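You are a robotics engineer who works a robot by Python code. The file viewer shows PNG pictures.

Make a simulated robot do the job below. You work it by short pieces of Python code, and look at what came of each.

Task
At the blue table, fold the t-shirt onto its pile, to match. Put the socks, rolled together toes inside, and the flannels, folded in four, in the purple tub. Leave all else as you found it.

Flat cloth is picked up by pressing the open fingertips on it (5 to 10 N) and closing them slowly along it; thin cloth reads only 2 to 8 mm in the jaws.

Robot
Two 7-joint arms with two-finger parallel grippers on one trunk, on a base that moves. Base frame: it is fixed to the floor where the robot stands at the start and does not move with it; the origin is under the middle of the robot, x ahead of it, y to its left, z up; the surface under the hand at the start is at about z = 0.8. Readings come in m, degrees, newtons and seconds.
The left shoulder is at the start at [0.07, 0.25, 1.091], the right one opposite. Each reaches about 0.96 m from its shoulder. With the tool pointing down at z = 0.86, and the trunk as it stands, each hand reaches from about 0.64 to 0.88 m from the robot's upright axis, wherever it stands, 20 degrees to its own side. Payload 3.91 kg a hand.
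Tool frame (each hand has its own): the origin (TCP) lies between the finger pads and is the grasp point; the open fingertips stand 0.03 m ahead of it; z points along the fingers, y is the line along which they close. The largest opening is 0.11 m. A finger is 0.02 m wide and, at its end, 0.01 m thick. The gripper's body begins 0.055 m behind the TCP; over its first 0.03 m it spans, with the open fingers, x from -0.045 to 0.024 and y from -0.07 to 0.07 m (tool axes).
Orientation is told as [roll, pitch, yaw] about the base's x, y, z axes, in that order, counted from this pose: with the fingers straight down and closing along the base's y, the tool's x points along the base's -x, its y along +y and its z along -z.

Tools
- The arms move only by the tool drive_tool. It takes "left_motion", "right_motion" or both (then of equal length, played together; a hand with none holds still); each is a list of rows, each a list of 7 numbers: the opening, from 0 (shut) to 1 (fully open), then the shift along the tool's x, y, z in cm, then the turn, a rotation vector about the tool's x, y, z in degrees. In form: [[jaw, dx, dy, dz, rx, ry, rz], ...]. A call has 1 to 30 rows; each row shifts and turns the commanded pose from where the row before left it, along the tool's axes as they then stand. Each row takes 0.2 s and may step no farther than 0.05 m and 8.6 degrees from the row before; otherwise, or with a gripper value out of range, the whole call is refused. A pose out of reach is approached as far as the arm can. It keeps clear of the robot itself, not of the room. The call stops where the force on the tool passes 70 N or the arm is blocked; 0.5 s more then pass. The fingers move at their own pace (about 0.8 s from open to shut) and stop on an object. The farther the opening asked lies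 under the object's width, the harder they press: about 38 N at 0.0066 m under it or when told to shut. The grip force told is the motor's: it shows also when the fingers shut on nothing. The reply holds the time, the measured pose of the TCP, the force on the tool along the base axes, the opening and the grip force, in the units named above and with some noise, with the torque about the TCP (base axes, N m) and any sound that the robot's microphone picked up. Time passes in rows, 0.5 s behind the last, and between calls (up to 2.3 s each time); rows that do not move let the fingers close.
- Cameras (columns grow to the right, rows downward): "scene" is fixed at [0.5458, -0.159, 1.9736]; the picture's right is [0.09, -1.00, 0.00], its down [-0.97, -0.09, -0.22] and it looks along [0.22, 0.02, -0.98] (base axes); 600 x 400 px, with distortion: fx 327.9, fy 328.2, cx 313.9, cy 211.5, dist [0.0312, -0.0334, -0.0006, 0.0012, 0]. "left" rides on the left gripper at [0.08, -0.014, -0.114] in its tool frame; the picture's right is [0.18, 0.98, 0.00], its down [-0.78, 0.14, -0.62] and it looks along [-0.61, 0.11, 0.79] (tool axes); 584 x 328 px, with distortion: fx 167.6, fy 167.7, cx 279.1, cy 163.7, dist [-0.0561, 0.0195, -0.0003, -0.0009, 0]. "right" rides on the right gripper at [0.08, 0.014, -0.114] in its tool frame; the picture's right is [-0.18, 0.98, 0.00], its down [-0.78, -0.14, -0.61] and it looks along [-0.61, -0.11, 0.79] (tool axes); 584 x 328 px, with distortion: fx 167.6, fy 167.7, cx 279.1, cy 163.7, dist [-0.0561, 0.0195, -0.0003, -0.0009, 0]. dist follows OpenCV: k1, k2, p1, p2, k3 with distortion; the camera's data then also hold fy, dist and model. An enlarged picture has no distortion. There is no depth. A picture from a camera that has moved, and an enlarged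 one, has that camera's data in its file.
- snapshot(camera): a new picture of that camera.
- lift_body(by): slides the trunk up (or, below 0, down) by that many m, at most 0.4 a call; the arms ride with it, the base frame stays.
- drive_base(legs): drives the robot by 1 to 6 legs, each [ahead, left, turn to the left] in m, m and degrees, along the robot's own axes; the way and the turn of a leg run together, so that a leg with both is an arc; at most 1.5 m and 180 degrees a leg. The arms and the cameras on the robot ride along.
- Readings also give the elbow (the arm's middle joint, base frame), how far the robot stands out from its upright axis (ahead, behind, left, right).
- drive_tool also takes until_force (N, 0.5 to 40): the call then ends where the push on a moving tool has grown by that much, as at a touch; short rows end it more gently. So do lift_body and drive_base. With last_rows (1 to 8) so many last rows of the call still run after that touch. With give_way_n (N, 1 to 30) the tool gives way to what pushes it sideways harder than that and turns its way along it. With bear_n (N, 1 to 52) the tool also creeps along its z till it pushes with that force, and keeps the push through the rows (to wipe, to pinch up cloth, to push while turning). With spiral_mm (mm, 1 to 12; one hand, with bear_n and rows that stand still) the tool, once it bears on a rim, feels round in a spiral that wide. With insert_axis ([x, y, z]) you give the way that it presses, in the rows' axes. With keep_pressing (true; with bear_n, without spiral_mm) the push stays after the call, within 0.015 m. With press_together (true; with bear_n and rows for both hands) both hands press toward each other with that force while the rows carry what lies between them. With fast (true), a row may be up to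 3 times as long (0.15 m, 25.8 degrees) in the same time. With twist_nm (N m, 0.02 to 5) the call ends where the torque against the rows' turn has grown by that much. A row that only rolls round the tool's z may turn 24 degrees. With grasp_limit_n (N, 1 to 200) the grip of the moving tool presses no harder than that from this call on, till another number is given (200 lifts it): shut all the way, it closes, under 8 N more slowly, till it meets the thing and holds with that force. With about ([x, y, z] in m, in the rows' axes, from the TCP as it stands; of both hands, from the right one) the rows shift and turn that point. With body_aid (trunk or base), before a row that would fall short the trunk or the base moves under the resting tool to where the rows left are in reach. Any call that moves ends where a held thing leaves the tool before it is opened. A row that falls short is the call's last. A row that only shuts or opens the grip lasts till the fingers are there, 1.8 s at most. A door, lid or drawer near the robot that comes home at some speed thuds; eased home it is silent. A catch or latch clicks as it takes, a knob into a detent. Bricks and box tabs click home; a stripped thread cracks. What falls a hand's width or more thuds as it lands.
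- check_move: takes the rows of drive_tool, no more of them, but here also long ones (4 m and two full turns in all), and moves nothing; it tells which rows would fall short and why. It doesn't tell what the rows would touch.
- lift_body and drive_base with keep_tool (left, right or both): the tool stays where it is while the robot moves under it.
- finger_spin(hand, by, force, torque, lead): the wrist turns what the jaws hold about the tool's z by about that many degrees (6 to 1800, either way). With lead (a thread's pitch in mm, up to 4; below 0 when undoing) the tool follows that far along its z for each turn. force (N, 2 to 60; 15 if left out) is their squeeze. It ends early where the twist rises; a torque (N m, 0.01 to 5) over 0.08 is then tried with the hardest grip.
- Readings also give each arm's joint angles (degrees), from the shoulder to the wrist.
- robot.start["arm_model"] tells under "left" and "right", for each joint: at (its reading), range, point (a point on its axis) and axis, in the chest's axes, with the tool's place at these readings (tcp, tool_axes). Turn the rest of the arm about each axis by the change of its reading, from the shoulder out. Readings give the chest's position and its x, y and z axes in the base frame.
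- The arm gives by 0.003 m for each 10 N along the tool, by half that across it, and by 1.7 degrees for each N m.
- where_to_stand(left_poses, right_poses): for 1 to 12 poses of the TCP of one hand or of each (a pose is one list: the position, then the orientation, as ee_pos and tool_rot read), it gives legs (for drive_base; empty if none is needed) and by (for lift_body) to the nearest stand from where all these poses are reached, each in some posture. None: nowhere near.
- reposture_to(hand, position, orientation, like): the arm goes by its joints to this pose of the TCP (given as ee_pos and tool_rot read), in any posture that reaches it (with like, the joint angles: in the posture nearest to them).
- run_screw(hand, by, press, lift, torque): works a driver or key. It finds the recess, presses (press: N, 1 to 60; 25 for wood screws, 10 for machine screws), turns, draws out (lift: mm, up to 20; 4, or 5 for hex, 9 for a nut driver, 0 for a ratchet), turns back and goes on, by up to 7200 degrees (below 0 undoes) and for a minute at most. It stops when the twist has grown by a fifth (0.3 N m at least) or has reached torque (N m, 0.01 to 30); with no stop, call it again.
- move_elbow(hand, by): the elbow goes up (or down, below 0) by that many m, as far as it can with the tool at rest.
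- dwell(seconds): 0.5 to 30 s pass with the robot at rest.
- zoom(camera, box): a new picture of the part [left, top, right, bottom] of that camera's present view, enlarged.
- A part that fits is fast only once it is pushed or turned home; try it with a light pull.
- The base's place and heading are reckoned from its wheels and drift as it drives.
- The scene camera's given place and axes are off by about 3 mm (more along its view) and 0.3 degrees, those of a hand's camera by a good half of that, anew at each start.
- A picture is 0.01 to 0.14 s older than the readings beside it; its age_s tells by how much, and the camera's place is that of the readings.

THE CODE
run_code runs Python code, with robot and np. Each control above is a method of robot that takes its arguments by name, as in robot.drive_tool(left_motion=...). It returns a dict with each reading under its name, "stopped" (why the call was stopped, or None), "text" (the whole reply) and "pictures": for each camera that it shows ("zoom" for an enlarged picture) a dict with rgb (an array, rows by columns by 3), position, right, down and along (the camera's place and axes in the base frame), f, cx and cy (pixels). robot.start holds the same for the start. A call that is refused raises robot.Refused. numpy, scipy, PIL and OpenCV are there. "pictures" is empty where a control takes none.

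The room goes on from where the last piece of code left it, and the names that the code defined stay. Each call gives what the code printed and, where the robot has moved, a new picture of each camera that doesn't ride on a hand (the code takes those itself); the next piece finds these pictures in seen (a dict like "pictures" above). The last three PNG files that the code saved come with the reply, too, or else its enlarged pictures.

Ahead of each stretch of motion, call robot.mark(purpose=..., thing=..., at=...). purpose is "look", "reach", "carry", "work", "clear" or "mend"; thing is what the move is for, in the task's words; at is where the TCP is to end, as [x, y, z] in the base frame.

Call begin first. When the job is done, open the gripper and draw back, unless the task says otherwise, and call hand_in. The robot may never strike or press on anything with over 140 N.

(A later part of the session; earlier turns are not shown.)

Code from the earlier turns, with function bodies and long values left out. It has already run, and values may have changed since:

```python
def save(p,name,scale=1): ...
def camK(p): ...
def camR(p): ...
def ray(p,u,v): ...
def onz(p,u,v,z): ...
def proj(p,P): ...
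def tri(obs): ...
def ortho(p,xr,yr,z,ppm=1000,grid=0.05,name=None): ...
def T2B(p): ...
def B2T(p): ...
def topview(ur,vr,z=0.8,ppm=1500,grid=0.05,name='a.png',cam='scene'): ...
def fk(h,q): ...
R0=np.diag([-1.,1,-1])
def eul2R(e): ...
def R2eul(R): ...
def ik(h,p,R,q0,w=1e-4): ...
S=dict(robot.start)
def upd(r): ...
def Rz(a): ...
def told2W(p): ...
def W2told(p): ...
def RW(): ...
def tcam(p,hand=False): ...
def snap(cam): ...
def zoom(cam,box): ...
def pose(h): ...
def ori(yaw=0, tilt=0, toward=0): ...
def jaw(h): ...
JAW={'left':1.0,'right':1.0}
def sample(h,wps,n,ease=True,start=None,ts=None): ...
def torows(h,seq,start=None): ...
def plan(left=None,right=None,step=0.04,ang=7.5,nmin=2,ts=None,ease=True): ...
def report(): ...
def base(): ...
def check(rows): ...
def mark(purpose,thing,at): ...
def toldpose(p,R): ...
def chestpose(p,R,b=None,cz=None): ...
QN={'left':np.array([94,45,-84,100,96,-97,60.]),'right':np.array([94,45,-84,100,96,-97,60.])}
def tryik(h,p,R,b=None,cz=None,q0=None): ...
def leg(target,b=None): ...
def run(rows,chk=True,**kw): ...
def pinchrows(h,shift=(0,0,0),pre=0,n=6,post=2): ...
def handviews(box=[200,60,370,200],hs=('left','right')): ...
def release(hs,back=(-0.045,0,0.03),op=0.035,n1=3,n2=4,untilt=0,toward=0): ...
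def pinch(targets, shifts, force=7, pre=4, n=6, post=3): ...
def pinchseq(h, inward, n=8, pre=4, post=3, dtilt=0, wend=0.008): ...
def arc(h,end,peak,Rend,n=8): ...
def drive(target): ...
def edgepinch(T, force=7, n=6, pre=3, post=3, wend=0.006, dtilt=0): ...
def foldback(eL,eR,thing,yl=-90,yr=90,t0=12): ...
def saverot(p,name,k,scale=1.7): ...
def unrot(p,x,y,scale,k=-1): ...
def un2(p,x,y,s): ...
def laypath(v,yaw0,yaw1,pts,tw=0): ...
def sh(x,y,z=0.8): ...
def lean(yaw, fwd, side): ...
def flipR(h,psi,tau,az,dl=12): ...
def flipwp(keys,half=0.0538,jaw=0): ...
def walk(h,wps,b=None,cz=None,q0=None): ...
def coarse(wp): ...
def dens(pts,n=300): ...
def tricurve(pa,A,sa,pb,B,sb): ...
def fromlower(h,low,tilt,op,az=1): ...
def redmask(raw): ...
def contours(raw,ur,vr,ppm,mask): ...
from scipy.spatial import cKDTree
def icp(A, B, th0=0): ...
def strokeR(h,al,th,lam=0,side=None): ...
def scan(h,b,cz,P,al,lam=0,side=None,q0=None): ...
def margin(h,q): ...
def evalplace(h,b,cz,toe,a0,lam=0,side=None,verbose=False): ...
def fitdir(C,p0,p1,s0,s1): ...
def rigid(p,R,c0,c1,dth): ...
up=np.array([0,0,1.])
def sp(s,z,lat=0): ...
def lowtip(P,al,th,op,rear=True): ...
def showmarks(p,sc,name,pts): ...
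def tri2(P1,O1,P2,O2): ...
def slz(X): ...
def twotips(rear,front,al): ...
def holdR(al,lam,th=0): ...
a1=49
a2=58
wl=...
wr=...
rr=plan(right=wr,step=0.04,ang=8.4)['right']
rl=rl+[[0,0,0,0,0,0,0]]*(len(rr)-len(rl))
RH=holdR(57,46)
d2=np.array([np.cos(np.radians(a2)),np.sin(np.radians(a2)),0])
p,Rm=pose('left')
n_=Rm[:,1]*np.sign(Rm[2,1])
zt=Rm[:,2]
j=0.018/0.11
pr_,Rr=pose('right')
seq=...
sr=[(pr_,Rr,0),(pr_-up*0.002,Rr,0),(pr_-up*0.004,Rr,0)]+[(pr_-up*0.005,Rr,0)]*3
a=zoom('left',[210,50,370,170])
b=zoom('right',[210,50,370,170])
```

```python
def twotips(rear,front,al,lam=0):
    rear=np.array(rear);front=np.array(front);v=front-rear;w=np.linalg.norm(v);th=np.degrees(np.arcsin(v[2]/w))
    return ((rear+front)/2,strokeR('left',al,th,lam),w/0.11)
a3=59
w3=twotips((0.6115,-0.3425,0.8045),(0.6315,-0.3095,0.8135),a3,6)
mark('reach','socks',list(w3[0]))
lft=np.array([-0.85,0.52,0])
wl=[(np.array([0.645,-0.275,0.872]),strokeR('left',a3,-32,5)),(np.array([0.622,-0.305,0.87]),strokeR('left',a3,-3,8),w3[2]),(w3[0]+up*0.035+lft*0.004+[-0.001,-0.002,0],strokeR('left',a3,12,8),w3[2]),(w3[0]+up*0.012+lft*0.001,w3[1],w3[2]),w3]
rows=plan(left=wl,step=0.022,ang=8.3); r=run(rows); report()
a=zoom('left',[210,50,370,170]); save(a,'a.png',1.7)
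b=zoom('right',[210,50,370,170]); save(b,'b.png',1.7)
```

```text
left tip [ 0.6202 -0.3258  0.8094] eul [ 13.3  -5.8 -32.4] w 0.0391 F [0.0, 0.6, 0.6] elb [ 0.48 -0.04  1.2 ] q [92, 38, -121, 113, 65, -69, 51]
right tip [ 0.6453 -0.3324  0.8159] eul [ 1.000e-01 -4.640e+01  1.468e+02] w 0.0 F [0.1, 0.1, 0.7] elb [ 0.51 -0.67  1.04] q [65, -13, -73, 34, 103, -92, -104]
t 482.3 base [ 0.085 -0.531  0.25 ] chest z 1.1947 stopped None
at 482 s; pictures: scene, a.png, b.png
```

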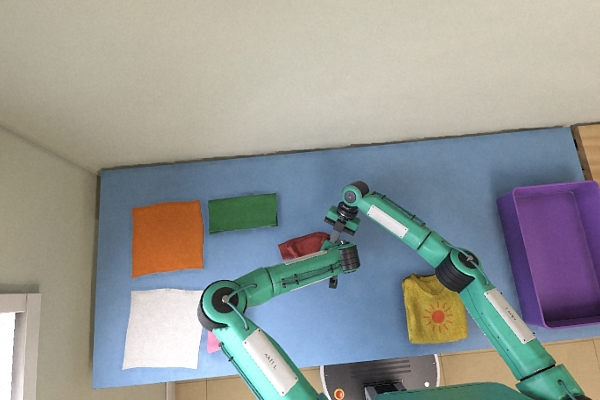

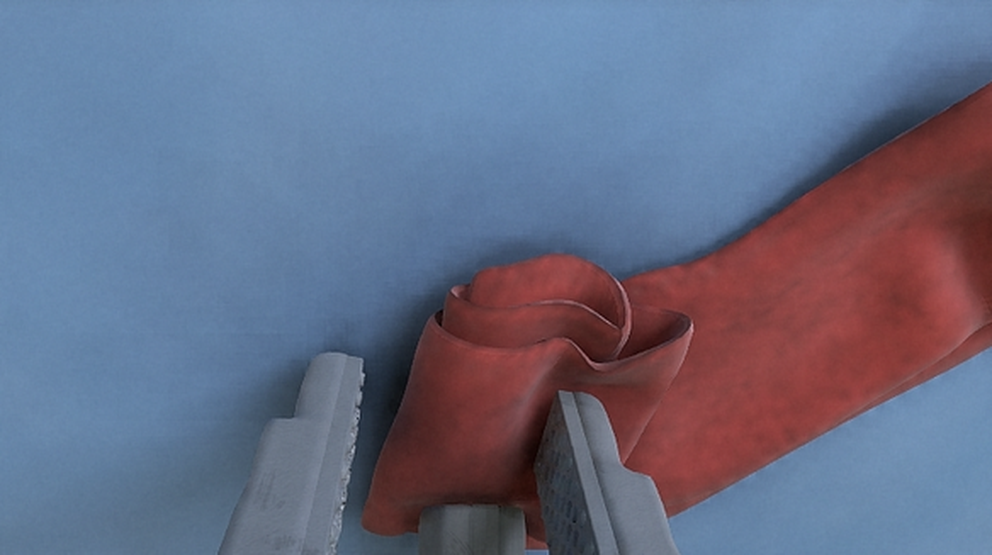

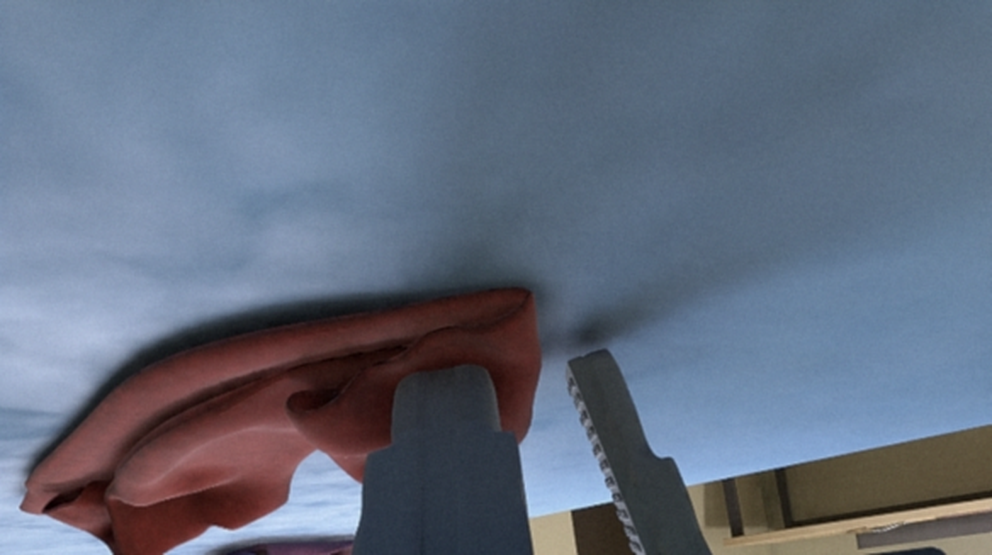

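```python
mark('clear','socks',[0.695,-0.375,0.875])
p,R=pose('right')
r=run(plan(right=[(p+up*0.012-R[:,2]*0.008,R),(np.array([0.695,-0.375,0.875]),R)],step=0.025))
mark('work','socks',[0.646,-0.245,0.83])
r=run({'left':pinchseq('left',a3,n=7,pre=2,post=2,wend=0.011,dtilt=12)},chk=False,bear_n=6); report()
a=zoom('left',[210,50,370,170]); save(a,'a.png',1.7)
b=zoom('right',[210,50,370,170]); save(b,'b.png',1.7)
```

```text
left tip [ 0.6293 -0.313   0.8069] eul [ 25.4  -5.5 -33.7] w 0.0081 F [-0.4, -0.9, 4.8] elb [ 0.49 -0.07  1.2 ] q [92, 33, -124, 113, 57, -77, 58]
right tip [ 0.6942 -0.3758  0.8742] eul [ 1.000e-01 -4.630e+01  1.468e+02] w 0.0 F [-0.5, 0.2, 0.4] elb [ 0.52 -0.68  1.07] q [71, -11, -69, 29, 103, -99, -107]
t 486.8 base [ 0.085 -0.531  0.25 ] chest z 1.1948 stopped None
at 487 s; pictures: scene, a.png, b.png
```

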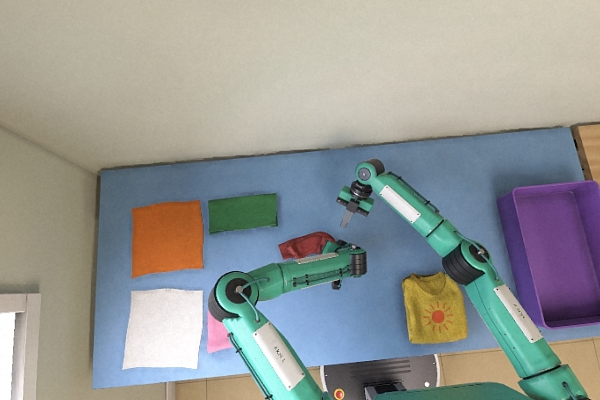

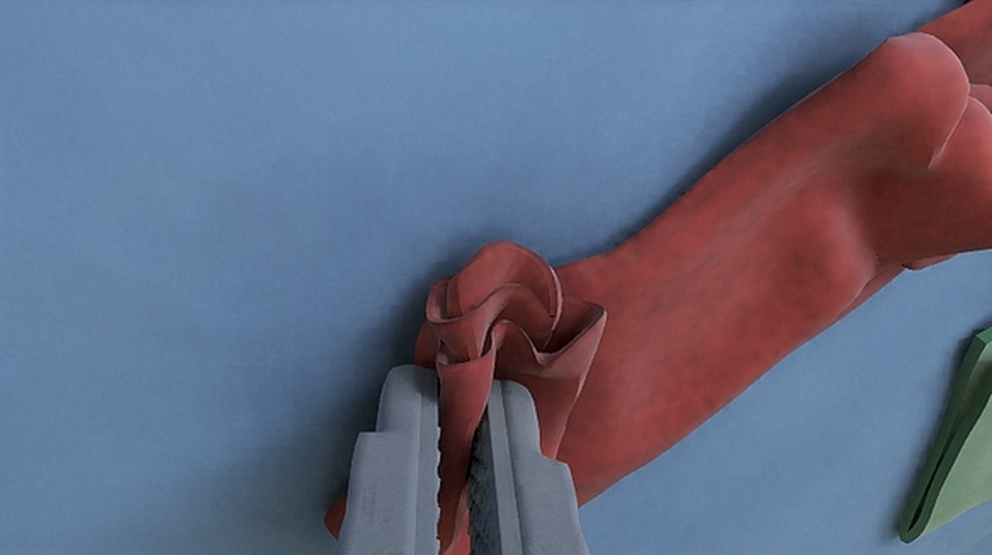

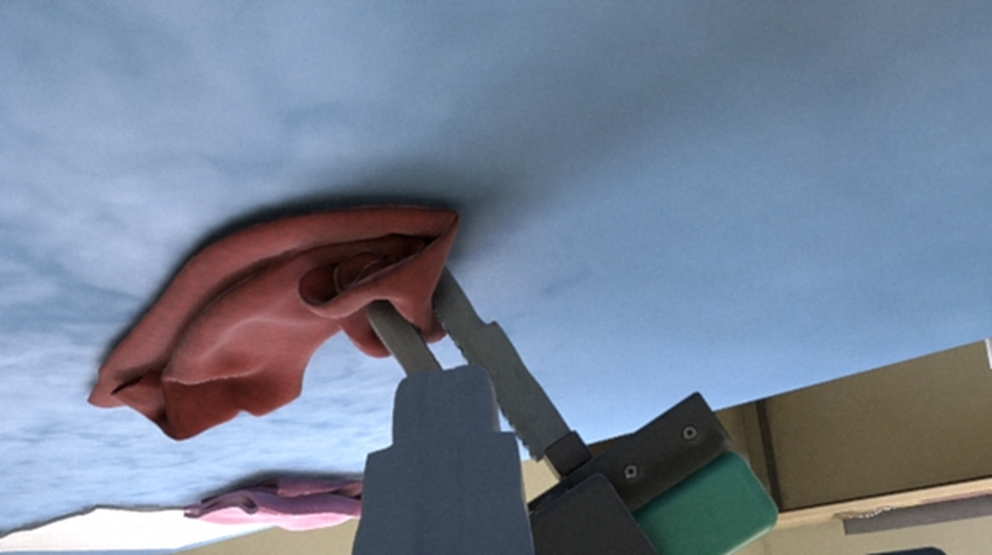

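```python
wl=[(np.array([0.630,-0.311,0.822]),strokeR('left',61,15,5)),(np.array([0.633,-0.298,0.843]),strokeR('left',69,-8,3)),(np.array([0.637,-0.274,0.847]),strokeR('left',83,-33,0))]
rows=plan(left=wl,step=0.02,ang=8); r=run(rows); report()
a=zoom('left',[210,50,370,170]); save(a,'a.png',1.7)
b=zoom('right',[190,50,350,170]); save(b,'b.png',1.7)
q,raw=topview((0.56,0.72),(-0.36,-0.12),z=0.825,ppm=4000,grid=0.02,name='top.png')
```

```text
left tip [ 0.6379 -0.2727  0.8456] eul [-33.    0.1  -6.8] w 0.0078 F [-0.8, -0.1, 0.0] elb [0.37 0.05 1.16] q [82, 59, -103, 98, 116, -56, 18]
right tip [ 0.6947 -0.3759  0.8741] eul [ 1.000e-01 -4.640e+01  1.468e+02] w 0.0 F [-0.6, 0.4, 0.4] elb [ 0.52 -0.68  1.07] q [71, -11, -69, 29, 103, -99, -107]
t 489.7 base [ 0.085 -0.531  0.25 ] chest z 1.1944 stopped None
at 492 s; pictures: scene, a.png, b.png, top.png
```

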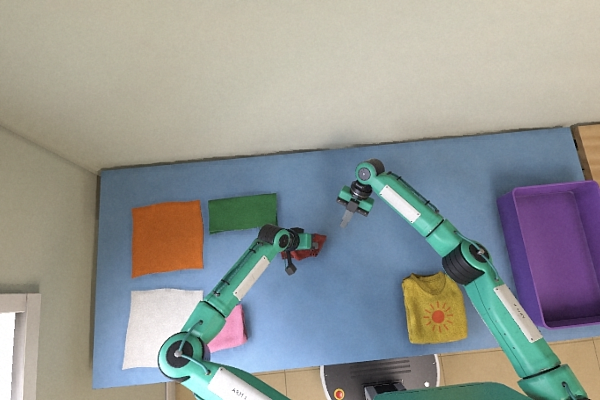

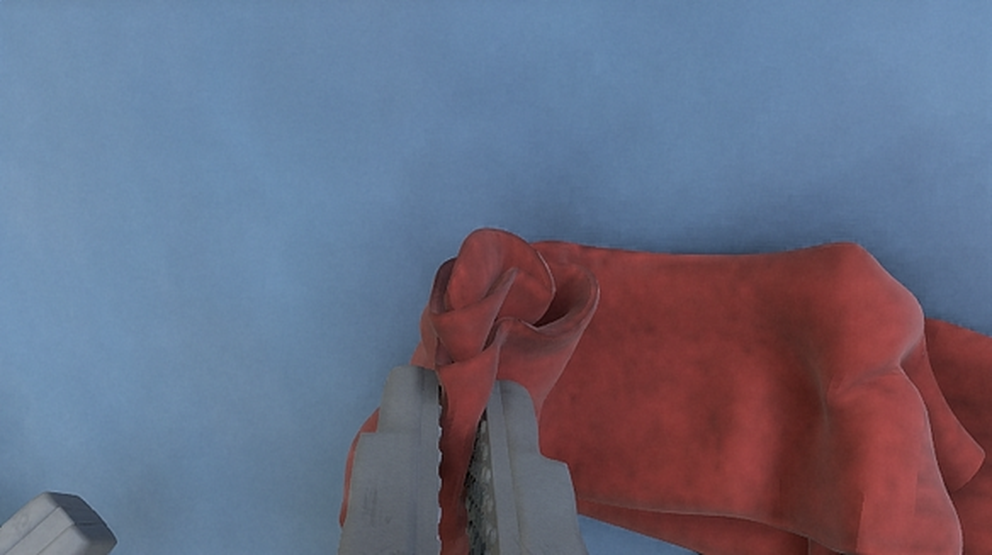

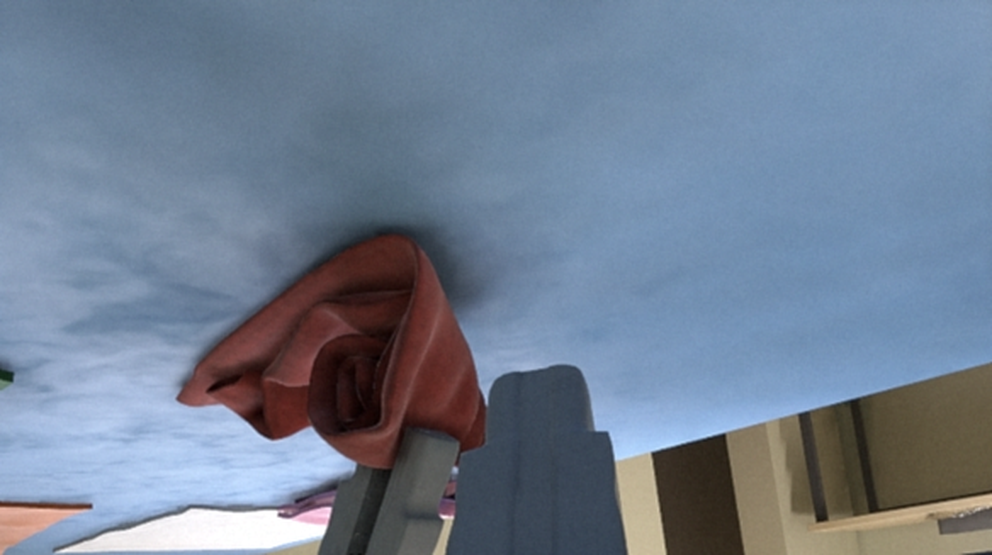

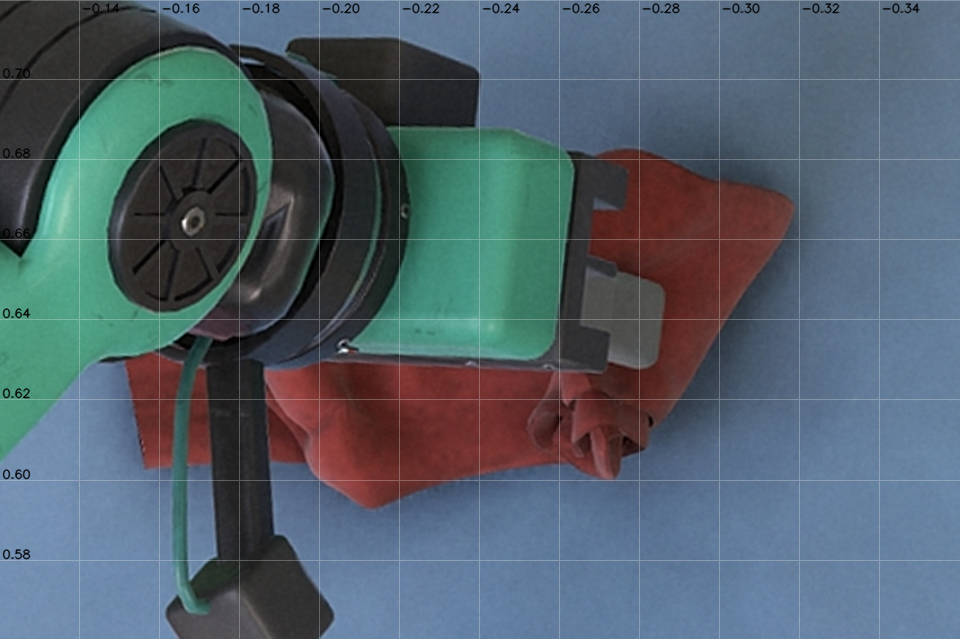

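```python
wl=[(np.array([0.636,-0.255,0.843]),strokeR('left',92,-44,0)),(np.array([0.632,-0.240,0.835]),strokeR('left',99,-53,0))]
rows=plan(left=wl,step=0.02,ang=8); r=run(rows); report()
a=zoom('left',[210,50,370,170]); save(a,'a.png',1.7)
b=zoom('right',[190,50,350,170]); save(b,'b.png',1.7)
q,raw=topview((0.56,0.72),(-0.36,-0.12),z=0.825,ppm=4000,grid=0.02,name='top.png')
```

```text
left tip [ 0.6315 -0.2404  0.834 ] eul [-53.2  -0.1   9.1] w 0.0075 F [-1.2, 0.0, 0.3] elb [0.3  0.09 1.13] q [68, 68, -96, 96, 140, -44, 0]
right tip [ 0.6946 -0.376   0.874 ] eul [ 1.000e-01 -4.640e+01  1.468e+02] w 0.0 F [-0.6, 0.2, 0.4] elb [ 0.52 -0.68  1.07] q [71, -11, -69, 29, 103, -99, -107]
t 494.8 base [ 0.085 -0.531  0.25 ] chest z 1.1946 stopped None
at 498 s; pictures: scene, a.png, b.png, top.png
```

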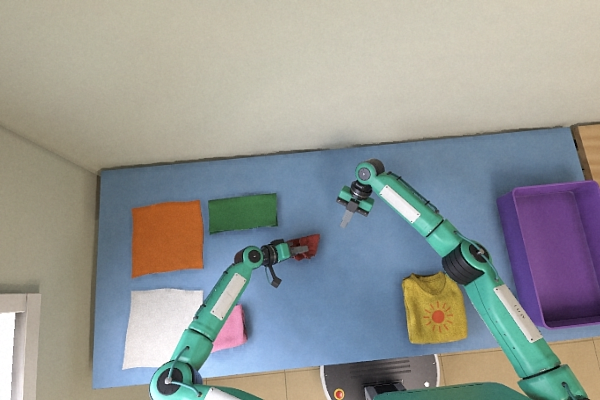

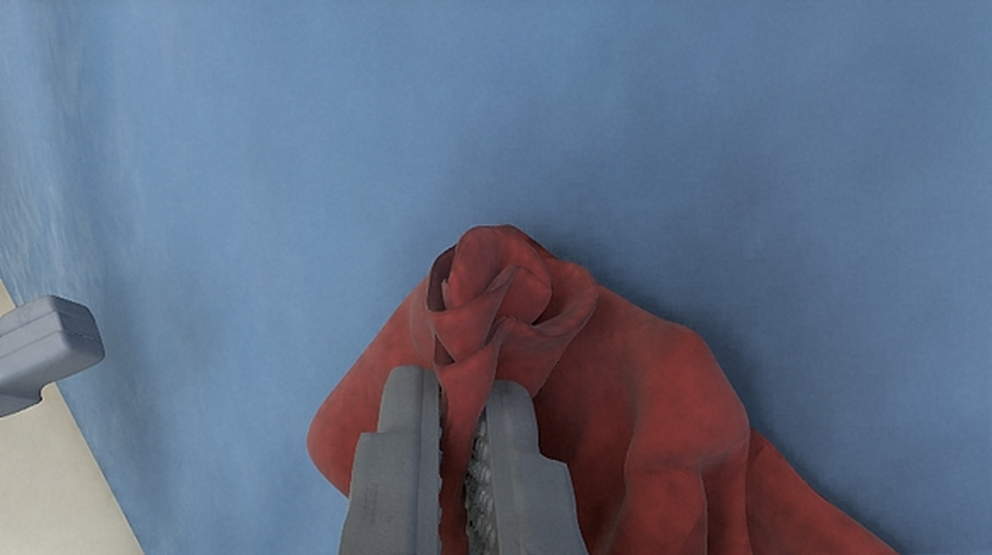

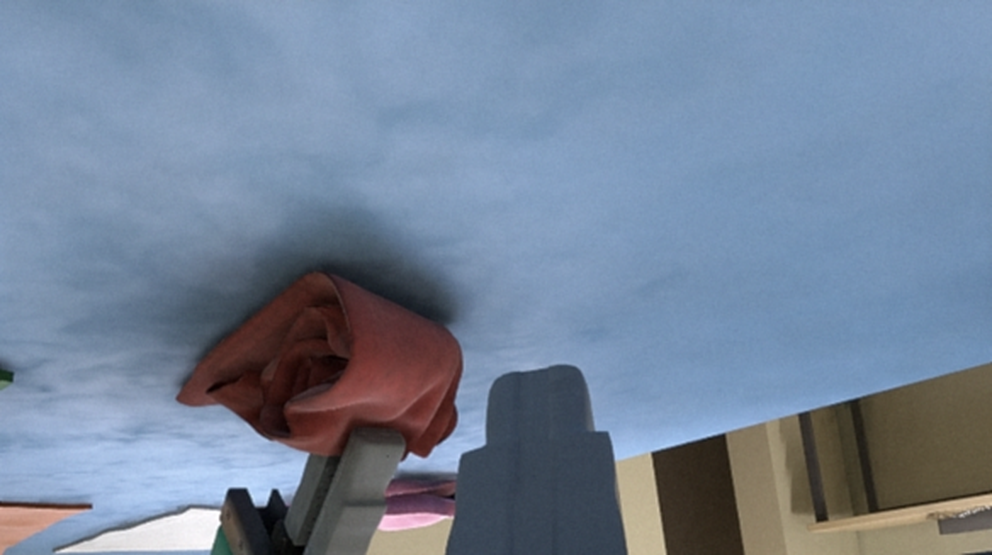

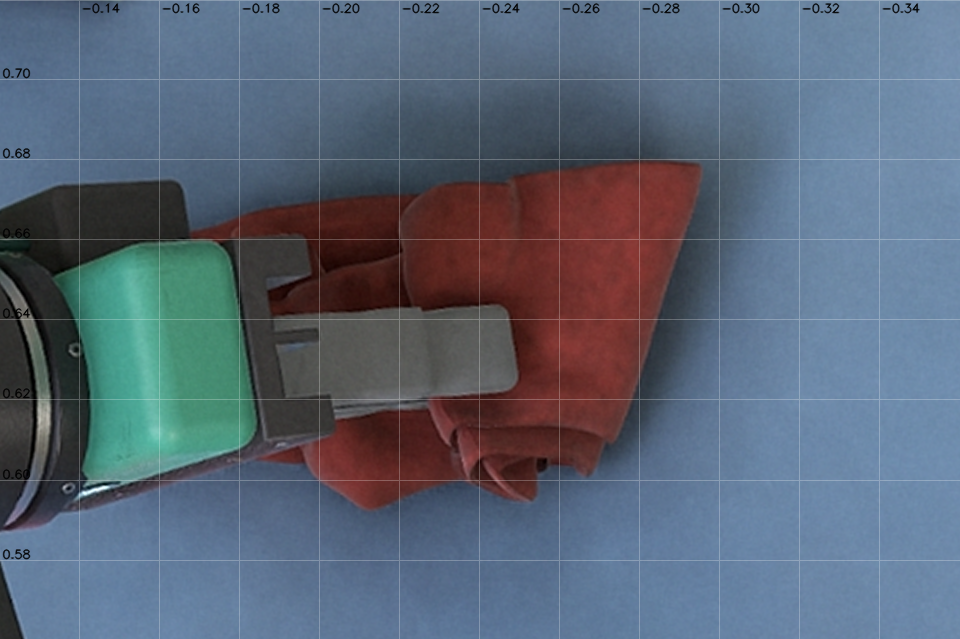

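```python
q,raw=topview((0.24,0.84),(-1.36,-0.86),z=0.91,ppm=1500,grid=0.05,name='top.png')
q,raw=topview((0.24,0.84),(-1.36,-0.86),z=0.803,ppm=1500,grid=0.05,name='top2.png')
def rR(al,th,lam=0): return ori(0,th,al)@R0@ori(al-90,lam,al+90)
for th in(10,25): walk('right',[(np.array([0.658,-0.266,0.812]),rR(98,th,8))],q0=QN['right'])
walk('right',[(np.array([0.67,-1.04,0.95]),rR(180,0)),(np.array([0.67,-1.04,0.83]),rR(180,5)),(np.array([0.62,-1.04,0.83]),rR(180,-52))],q0=QN['right'])
```

```text
right [ 0.658 -0.266  0.812] err 0.0024 q [72, -21, -90, 40, 87, -78, 51] el [ 0.5  -0.62  1.09] wr [ 0.69 -0.3   1.03] camz 0.963
right [ 0.658 -0.266  0.812] err 0.0 q [69, -13, -87, 49, 92, -68, 47] el [ 0.51 -0.67  1.06] wr [ 0.7  -0.35  1.01] camz 0.951
right [ 0.67 -1.04  0.95] err 0.0 q [87, 70, -89, 89, 89, -88, -70] el [ 0.31 -1.15  1.19] wr [ 0.67 -1.04  1.17] camz 1.094
right [ 0.67 -1.04  0.83] err 0.0 q [77, 64, -94, 81, 88, -79, -72] el [ 0.34 -1.13  1.15] wr [ 0.69 -1.04  1.05] camz 0.973
right [ 0.62 -1.04  0.83] err 0.0001 q [63, 89, -102, 114, -1, -25, 2] el [ 0.17 -1.18  1.18] wr [ 0.44 -1.04  0.97] camz 0.919
at 501 s; pictures: top.png, top2.png
```

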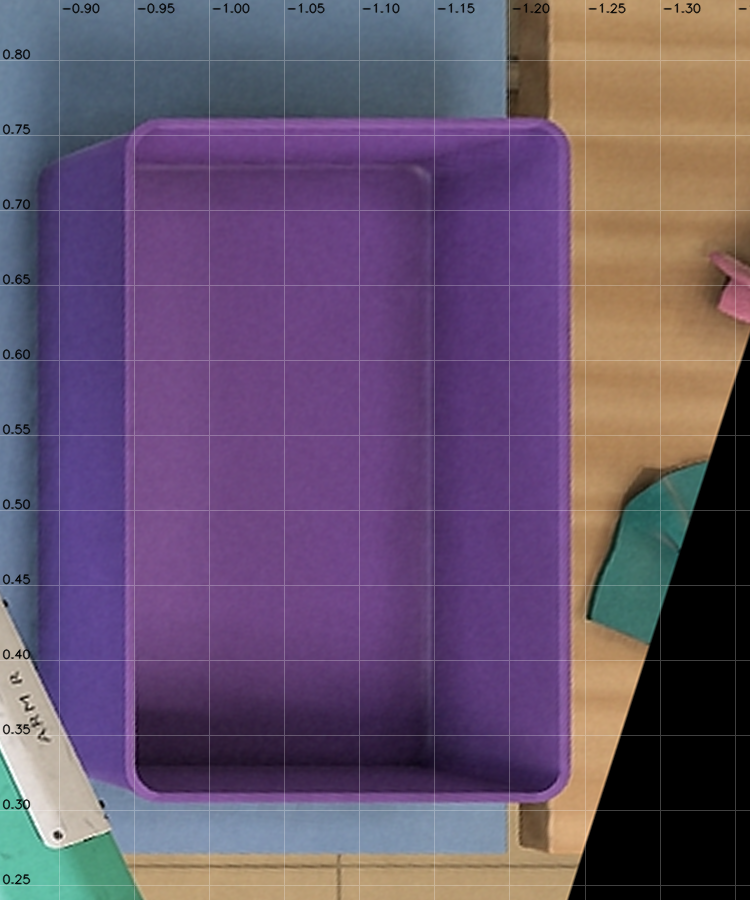

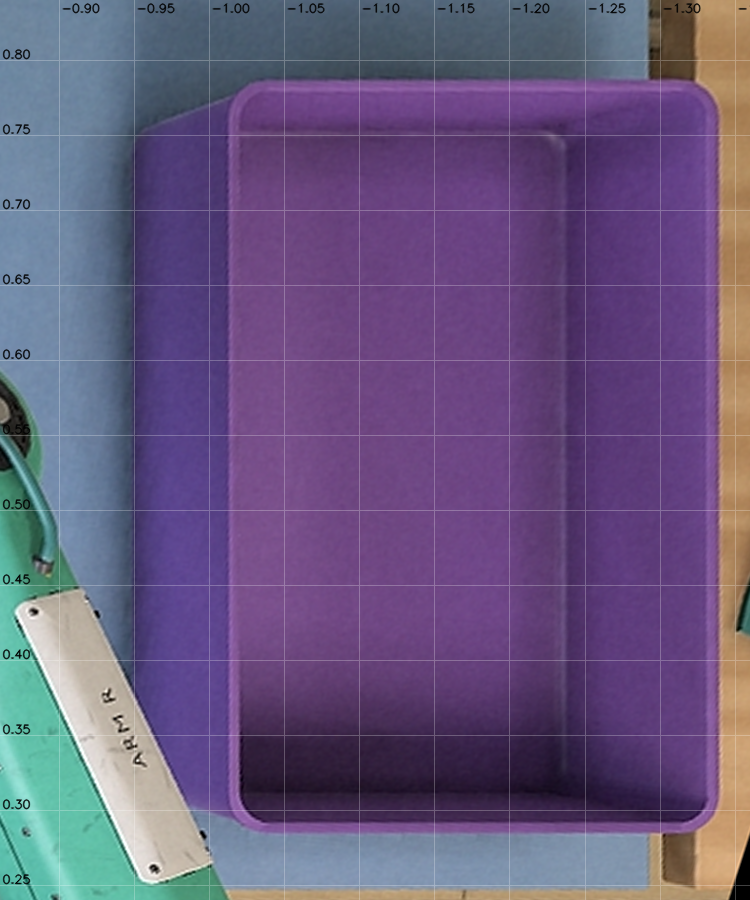

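```python
def rtips(rear,front,lam=0):
    rear=np.array(rear,float);front=np.array(front,float);v=front-rear;w=np.linalg.norm(v);th=np.degrees(np.arcsin(v[2]/w));al_=np.degrees(np.arctan2(v[1],v[0]))
    return ((rear+front)/2,rR(al_,th,lam),w/0.11)
for lam in(0,5,10):
    w4=rtips((0.664,-0.298,0.8035),(0.6585,-0.237,0.8185),lam)
    wr=[(np.array([0.69,-0.39,0.91]),rR(140,12,15),0.3),(w4[0]+[0.004,-0.02,0.06],rR(95,20,lam),w4[2]),w4]
    print(lam,R2eul(w4[1]).round(1),check({'right':torows('right',wr)}))
    walk('right',[w[:2] for w in wr])
# clearance between the two grippers (boxes in tool axes, from the finger tip)
def hull(p,R,w):
    pts=[]
    def box(x0,x1,y0,y1,z0,z1,st=0.004):
        g=np.stack(np.meshgrid(np.linspace(x0,x1,max(2,int((x1-x0)/st)+1)),np.linspace(y0,y1,max(2,int((y1-y0)/st)+1)),np.linspace(z0,z1,max(2,int((z1-z0)/st)+1)),indexing='ij'),-1).reshape(-1,3); pts.append(g)
    for s in(1,-1):
        box(-.01,.01,*sorted((s*w/2,s*(w/2+.01))),-.02,0); box(-.011,.011,*sorted((s*w/2,s*(w/2+.018))),-.085,-.02)
    box(-.024,.024,-.07,.07,-.15,-.085,0.008); box(-.045,-.024,-.025,.025,-.135,-.085,0.008); box(-.045,.045,-.045,.045,-.26,-.15,0.012); box(.06,.10,-.035,.035,-.175,-.13,0.008)
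    return p+np.vstack(pts)@R.T
def gap(a_,b_): return cKDTree(hull(*a_)).query(hull(*b_))[0].min()
pL,RL_=pose('left')
for lam in(0,5,10):
    w4=rtips((0.664,-0.298,0.8035),(0.6585,-0.237,0.8185),lam)
    print(lam,[gap((pL,RL_,0.008),(w4[0]+dd,w4[1],w4[2]*0.11)).round(4) for dd in(np.zeros(3),np.array([0.001,-0.004,0.015]),np.array([0.002,-0.01,0.03]),np.array([0.004,-0.02,0.06]))])
```

```text
0 [13.8  0.   5.2] every row is in reach
right [ 0.69 -0.39  0.91] err 0.0 q [79, -13, -82, 43, 89, -103, 5] el [ 0.53 -0.67  1.13] wr [ 0.76 -0.37  1.12] camz 1.066
right [ 0.665 -0.288  0.871] err 0.0 q [68, -9, -75, 64, 71, -78, 63] el [ 0.52 -0.7   1.05] wr [ 0.67 -0.36  1.08] camz 1.006
right [ 0.661 -0.267  0.811] err 0.0 q [66, -16, -80, 53, 68, -76, 61] el [ 0.5  -0.65  1.04] wr [ 0.66 -0.32  1.02] camz 0.951
5 [13.8  4.9  6.3] every row is in reach
right [ 0.69 -0.39  0.91] err 0.0 q [79, -13, -82, 43, 89, -103, 5] el [ 0.53 -0.67  1.13] wr [ 0.76 -0.37  1.12] camz 1.066
right [ 0.665 -0.288  0.871] err 0.0 q [69, -10, -76, 59, 78, -79, 59] el [ 0.52 -0.69  1.06] wr [ 0.69 -0.36  1.08] camz 1.012
right [ 0.661 -0.267  0.811] err 0.0 q [67, -18, -80, 47, 75, -78, 56] el [ 0.5  -0.64  1.05] wr [ 0.68 -0.32  1.02] camz 0.957
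10 [14.   9.7  7.6] every row is in reach
right [ 0.69 -0.39  0.91] err 0.0 q [79, -13, -82, 43, 89, -103, 5] el [ 0.53 -0.67  1.13] wr [ 0.76 -0.37  1.12] camz 1.066
right [ 0.665 -0.288  0.871] err 0.0 q [70, -12, -76, 53, 83, -81, 55] el [ 0.52 -0.68  1.07] wr [ 0.71 -0.36  1.07] camz 1.017
right [ 0.661 -0.267  0.811] err 0.0 q [68, -20, -80, 39, 81, -80, 51] el [ 0.5  -0.62  1.06] wr [ 0.7  -0.32  1.02] camz 0.962
0 [np.float64(0.0056), np.float64(0.0061), np.float64(0.0082), np.float64(0.0234)]
5 [np.float64(0.008), np.float64(0.0083), np.float64(0.0085), np.float64(0.0241)]
10 [np.float64(0.008), np.float64(0.0083), np.float64(0.0087), np.float64(0.0249)]
at 501 s; pictures: scene
```

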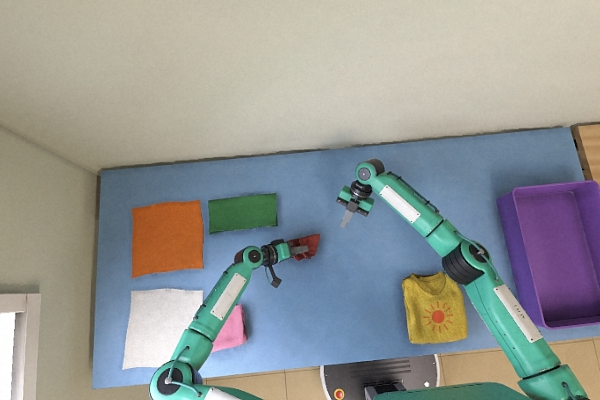

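```python
w4=rtips((0.6655,-0.299,0.8035),(0.660,-0.238,0.8195),8)
def bodygap(a_,b_):
    A=hull(*a_);B=hull(*b_); A=A[(A-a_[0])@a_[1][:,2]<-0.06]; return min(cKDTree(A).query(B)[0].min(),cKDTree(hull(*a_)).query(B[(B-b_[0])@b_[1][:,2]<-0.06])[0].min())
print([bodygap((pL,RL_,0.008),(w4[0]+dd,w4[1],w4[2]*0.11)).round(4) for dd in(np.zeros(3),np.array([0.001,-0.004,0.015]),np.array([0.002,-0.01,0.03]),np.array([0.004,-0.02,0.045]))])
mark('reach','socks',list(w4[0]))
wr=[(np.array([0.69,-0.39,0.90]),rR(165,12,22),0.3),(np.array([0.675,-0.33,0.885]),rR(115,20,10),w4[2]),(w4[0]+[0.004,-0.016,0.042],rR(95,19,8),w4[2])]
rows=plan(right=wr,step=0.035,ang=8.3)
seq=sample('right',wr,len(rows['right'])); print(len(seq),min(gap((pL,RL_,0.008),(s_[0],s_[1],s_[2]*0.11)) for s_ in seq), min(hull(s_[0],s_[1],s_[2]*0.11)[:,2].min() for s_ in seq))
```

```text
[np.float64(0.0195), np.float64(0.0195), np.float64(0.023), np.float64(0.0372)]
26 0.01650382949946255 0.8386237159623304
at 501 s; pictures: none, as the robot has not moved
```

```python
r=run(rows); report()
a=zoom('left',[190,50,370,170]); save(a,'a.png',1.7)
b=zoom('right',[200,30,380,170]); save(b,'b.png',1.7)
pr=snap('right'); o=ortho(pr,(0.57,0.72),(-0.34,-0.14),0.82,4000,0.02,'or.png')
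```

```text
left tip [ 0.6314 -0.2404  0.834 ] eul [-53.2  -0.1   9. ] w 0.0075 F [-1.1, 0.0, 0.5] elb [0.3  0.09 1.13] q [68, 68, -96, 96, 140, -44, 0]
right tip [ 0.6666 -0.2836  0.8533] eul [19.2  7.7  7.5] w 0.0623 F [-0.6, 0.3, -0.3] elb [ 0.52 -0.68  1.07] q [71, -11, -80, 55, 83, -78, 56]
t 507.3 base [ 0.085 -0.531  0.25 ] chest z 1.1953 stopped None
at 507 s; pictures: scene, a.png, b.png, or.png
```

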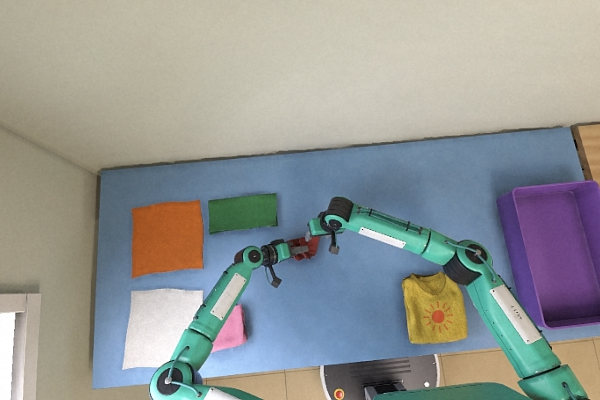

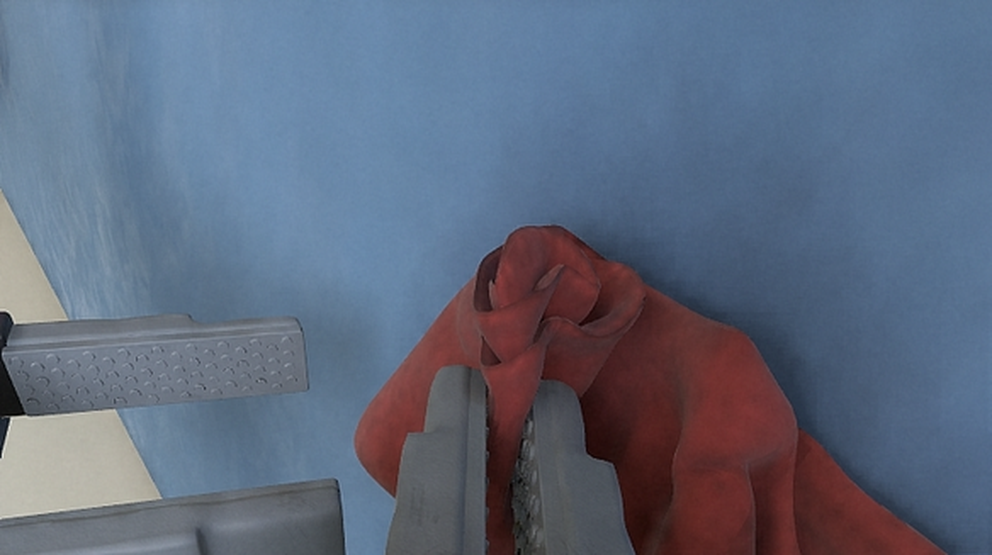

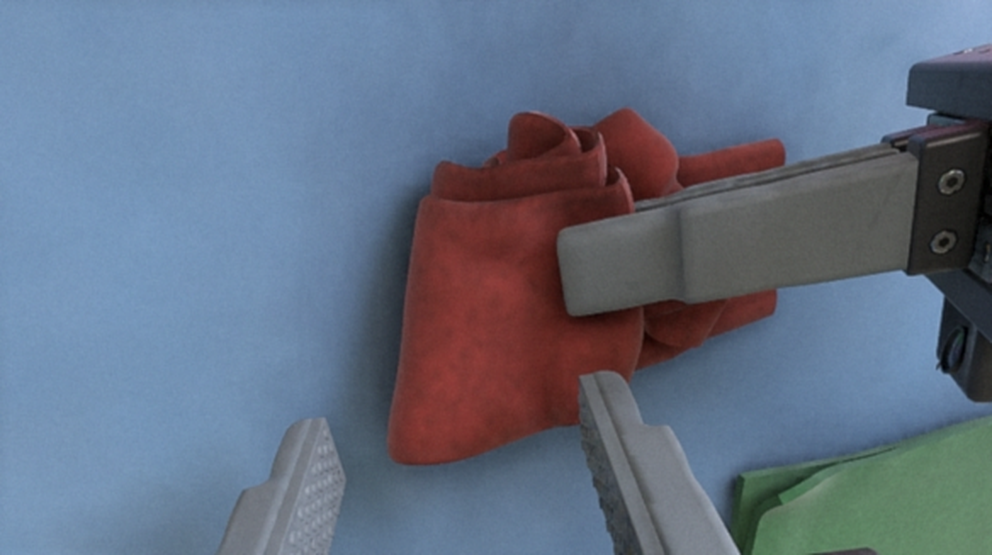

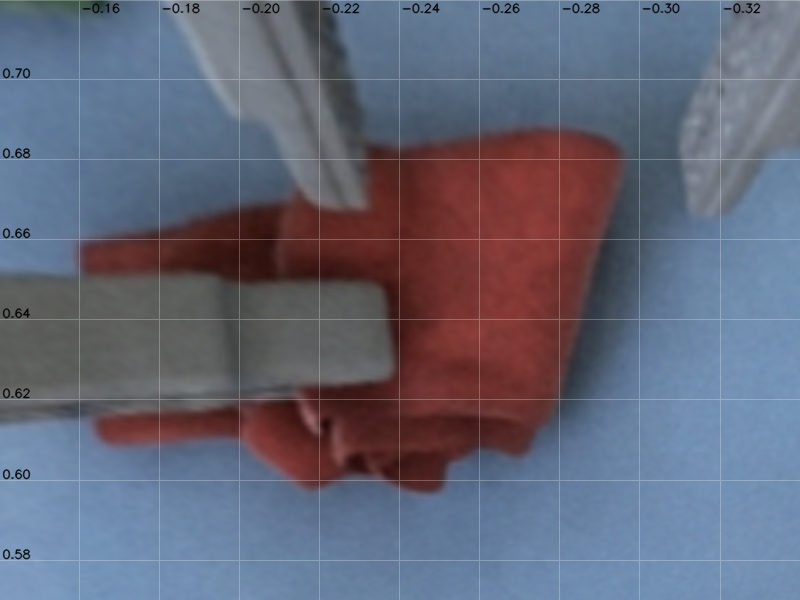

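```python
r=run(plan(right=[(w4[0]+[0.002,-0.004,0.02],rR(95,16,8)),(w4[0]+[0.0005,0,0.005],w4[1])],step=0.012),until_force=3); report()
mark('clear','socks',[0.62,-0.15,0.92])
p,Rm=pose('left'); n_=Rm[:,1]*np.sign(Rm[2,1]); zt=Rm[:,2]; j=0.02/0.11; dv=np.array([-0.156,0.988,0])
pr_,Rr=pose('right'); jr=JAW['right']
seq=[(p+n_*0.001,Rm,j),(p+n_*0.002,Rm,j),(p+n_*0.002-zt*0.005,Rm,j),(p+n_*0.002-zt*0.014,Rm,j),(p+n_*0.002-zt*0.028,Rm,j),(p+n_*0.003-zt*0.048,Rm,j),(p+n_*0.006-zt*0.07,Rm,j),(p+n_*0.01-zt*0.09,Rm,j)]
tgt=w4[0]+[0,0,-0.0005]
sr=[(pr_+(tgt-pr_)*min(1,k/4),w4[1],jr) for k in range(8)]
r=run({'left':torows('left',seq),'right':torows('right',sr)}); report()
a=zoom('left',[190,50,370,170]); save(a,'a.png',1.7)
b=zoom('right',[200,30,380,170]); save(b,'b.png',1.7)
```

```text
>> ["stopped in row 5 (right hand): the force on the tool changed by as much as was asked; the commanded pose now lies on the row's line, as far along as the tool got"]
STOPPED stopped in row 5 (right hand): the force on the tool changed by as much as was asked; the commanded pose now lies on the row's line, as far along as the tool got
left tip [ 0.6308 -0.2397  0.8337] eul [-53.1   0.    9. ] w 0.0078 F [-1.7, 1.1, -1.2] elb [0.3  0.09 1.13] q [68, 68, -96, 96, 140, -44, 1]
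right tip [ 0.6647 -0.2709  0.8267] eul [15.6  7.6  7.5] w 0.0621 F [-0.2, -0.4, 1.5] elb [ 0.51 -0.65  1.07] q [70, -16, -82, 48, 82, -78, 55]
t 509.4 base [ 0.085 -0.531  0.25 ] chest z 1.1953 stopped stopped in row 5 (right hand): the force on the tool changed by as much as was asked; the commanded pose now lies on the row's line, as far along as the tool got
left tip [ 0.6208 -0.1753  0.8963] eul [-53.1   0.1   9. ] w 0.0197 F [-1.1, 0.0, 0.8] elb [0.26 0.1  1.16] q [71, 76, -92, 97, 141, -54, 1]
right tip [ 0.662  -0.2683  0.811 ] eul [14.6  7.9  7.4] w 0.0623 F [-0.4, 0.8, 0.3] elb [ 0.51 -0.64  1.06] q [69, -17, -82, 45, 81, -78, 54]
t 511.5 base [ 0.085 -0.531  0.25 ] chest z 1.1953 stopped None
at 511 s; pictures: scene, a.png, b.png
```

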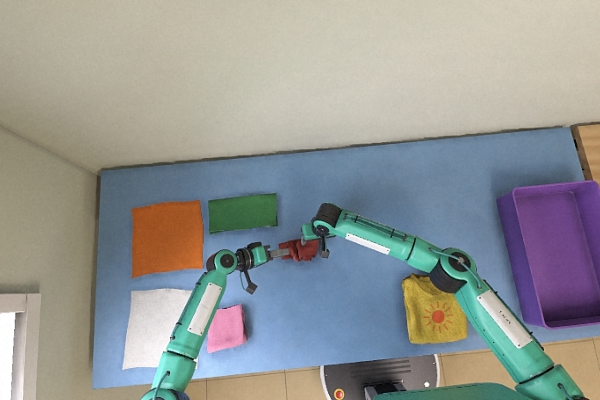

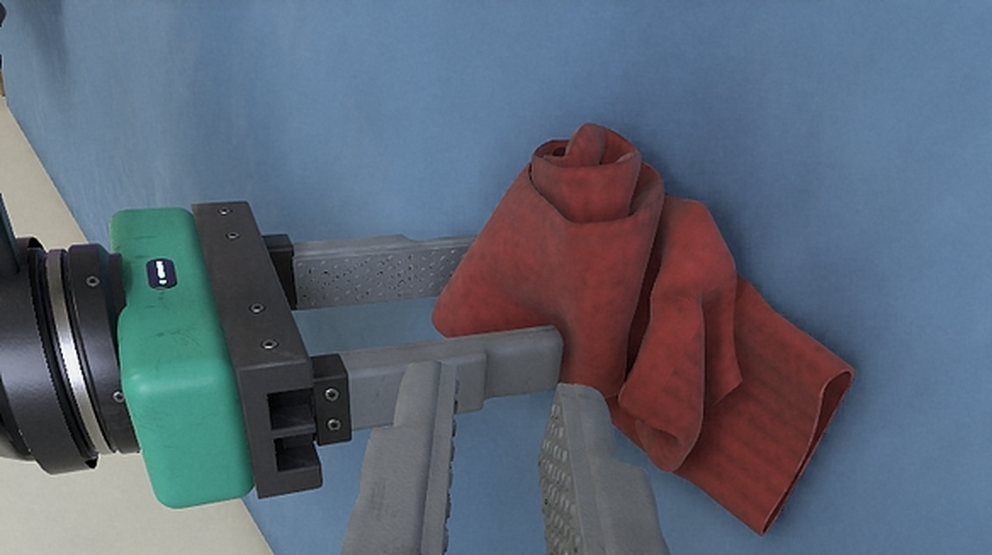

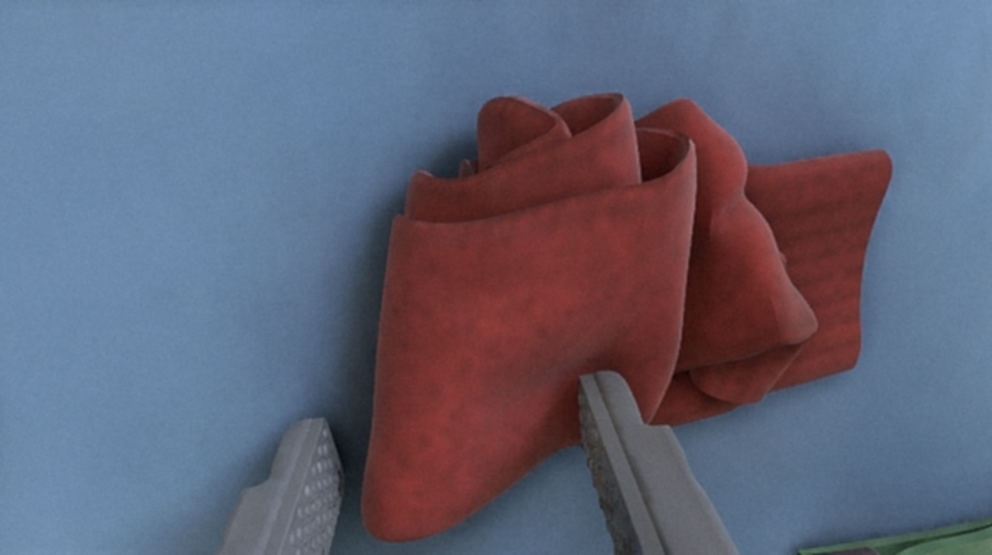

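```python
mark('reach','socks',[0.642,-0.265,0.811])
wA=rtips((0.664,-0.299,0.8065),(0.659,-0.248,0.840),5); wB=rtips((0.645,-0.295,0.8065),(0.642,-0.244,0.840),2); wC=rtips((0.643,-0.293,0.8035),(0.640,-0.234,0.819),0)
print([w[2]*0.11 for w in(wA,wB,wC)],[gap((*pose('left'),0.02),(w[0],w[1],w[2]*0.11)).round(3) for w in(wA,wB,wC)])
jr=JAW['right']
r=run(plan(right=[(wA[0],wA[1],jr),(wB[0],wB[1],jr),(wC[0],wC[1],jr)],step=0.012,ang=6)); report()
a=zoom('left',[190,50,370,170]); save(a,'a.png',1.7)
b=zoom('right',[200,30,380,170]); save(b,'b.png',1.7)
```

```text
[np.float64(0.06122295321201025), np.float64(0.061092143521078036), np.float64(0.061075772610749625)] [np.float64(0.077), np.float64(0.07), np.float64(0.03)]
left tip [ 0.6203 -0.175   0.8958] eul [-53.1   0.1   9. ] w 0.0197 F [-1.0, 0.0, 0.1] elb [0.26 0.11 1.16] q [71, 76, -92, 97, 141, -54, 1]
right tip [ 0.6418 -0.2642  0.8109] eul [14.6 -0.4  2.8] w 0.0623 F [-0.8, 0.3, 0.4] elb [ 0.51 -0.67  1.05] q [68, -12, -86, 60, 71, -73, 69]
t 515.0 base [ 0.085 -0.531  0.25 ] chest z 1.1949 stopped None
at 515 s; pictures: scene, a.png, b.png
```

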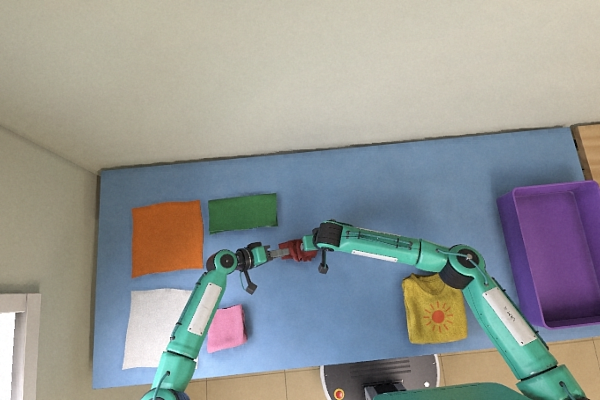

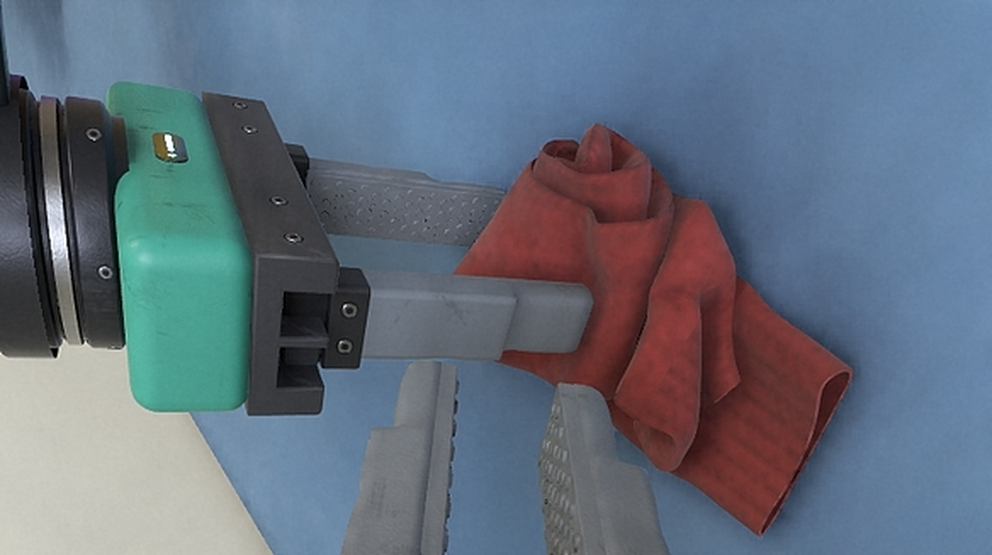

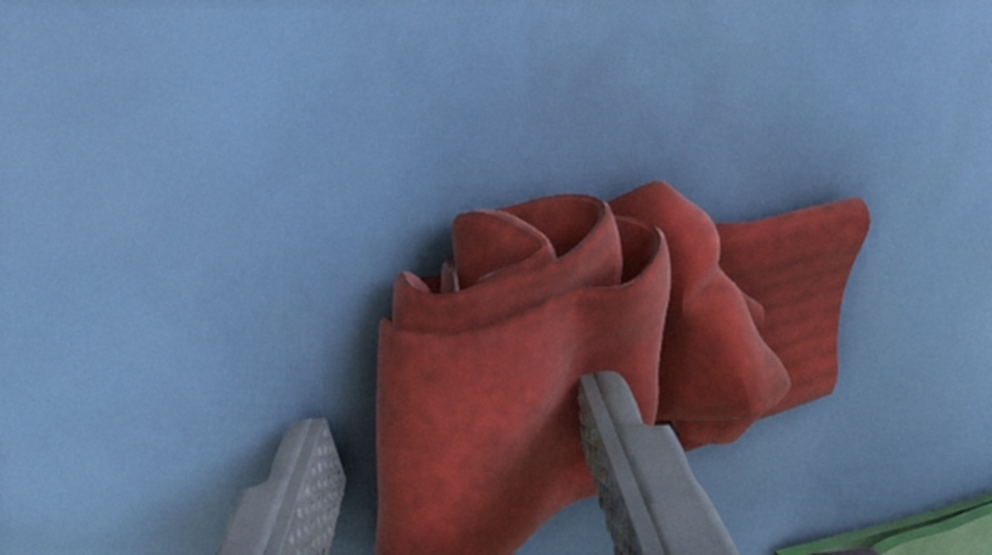

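```python
r=run({'right':pinchseq('right',93,n=9,pre=2,post=2,wend=0.013,dtilt=10)},chk=False,bear_n=4); report()
a=zoom('left',[190,50,370,170]); save(a,'a0.png',1.5)
assert S['right_gripper_width']>0.006
mark('carry','socks',[0.63,-1.04,0.83])
p,R=pose('right')
r=run(plan(right=[(p+[0,0.002,0.03],R),(p+[0,-0.005,0.07],rR(95,22)),(p+[0,-0.04,0.115],rR(98,20))],step=0.025)); report()
pl=snap('left'); save(pl,'l.png',1.7)
b=zoom('right',[200,30,380,170]); save(b,'b.png',1.7)
```

```text
left tip [ 0.6203 -0.1751  0.8958] eul [-53.1   0.1   9. ] w 0.0197 F [-1.2, 0.1, 0.2] elb [0.26 0.1  1.16] q [71, 76, -92, 97, 141, -54, 1]
right tip [ 0.6403 -0.2376  0.8118] eul [24.3  0.   2.9] w 0.013 F [-0.7, -0.2, 2.7] elb [ 0.51 -0.68  1.03] q [65, -12, -82, 61, 72, -66, 67]
t 517.9 base [ 0.085 -0.531  0.25 ] chest z 1.1948 stopped None
left tip [ 0.6206 -0.175   0.8958] eul [-53.2   0.1   9. ] w 0.0197 F [-0.8, -0.1, 0.3] elb [0.26 0.11 1.16] q [71, 76, -92, 97, 141, -54, 1]
right tip [ 0.6403 -0.2784  0.9255] eul [20.4  0.   7.6] w 0.013 F [-0.6, 0.8, -0.5] elb [ 0.54 -0.71  1.09] q [74, -7, -78, 71, 78, -79, 68]
t 520.0 base [ 0.085 -0.531  0.25 ] chest z 1.1947 stopped None
at 521 s; pictures: scene, a0.png, l.png, b.png
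```

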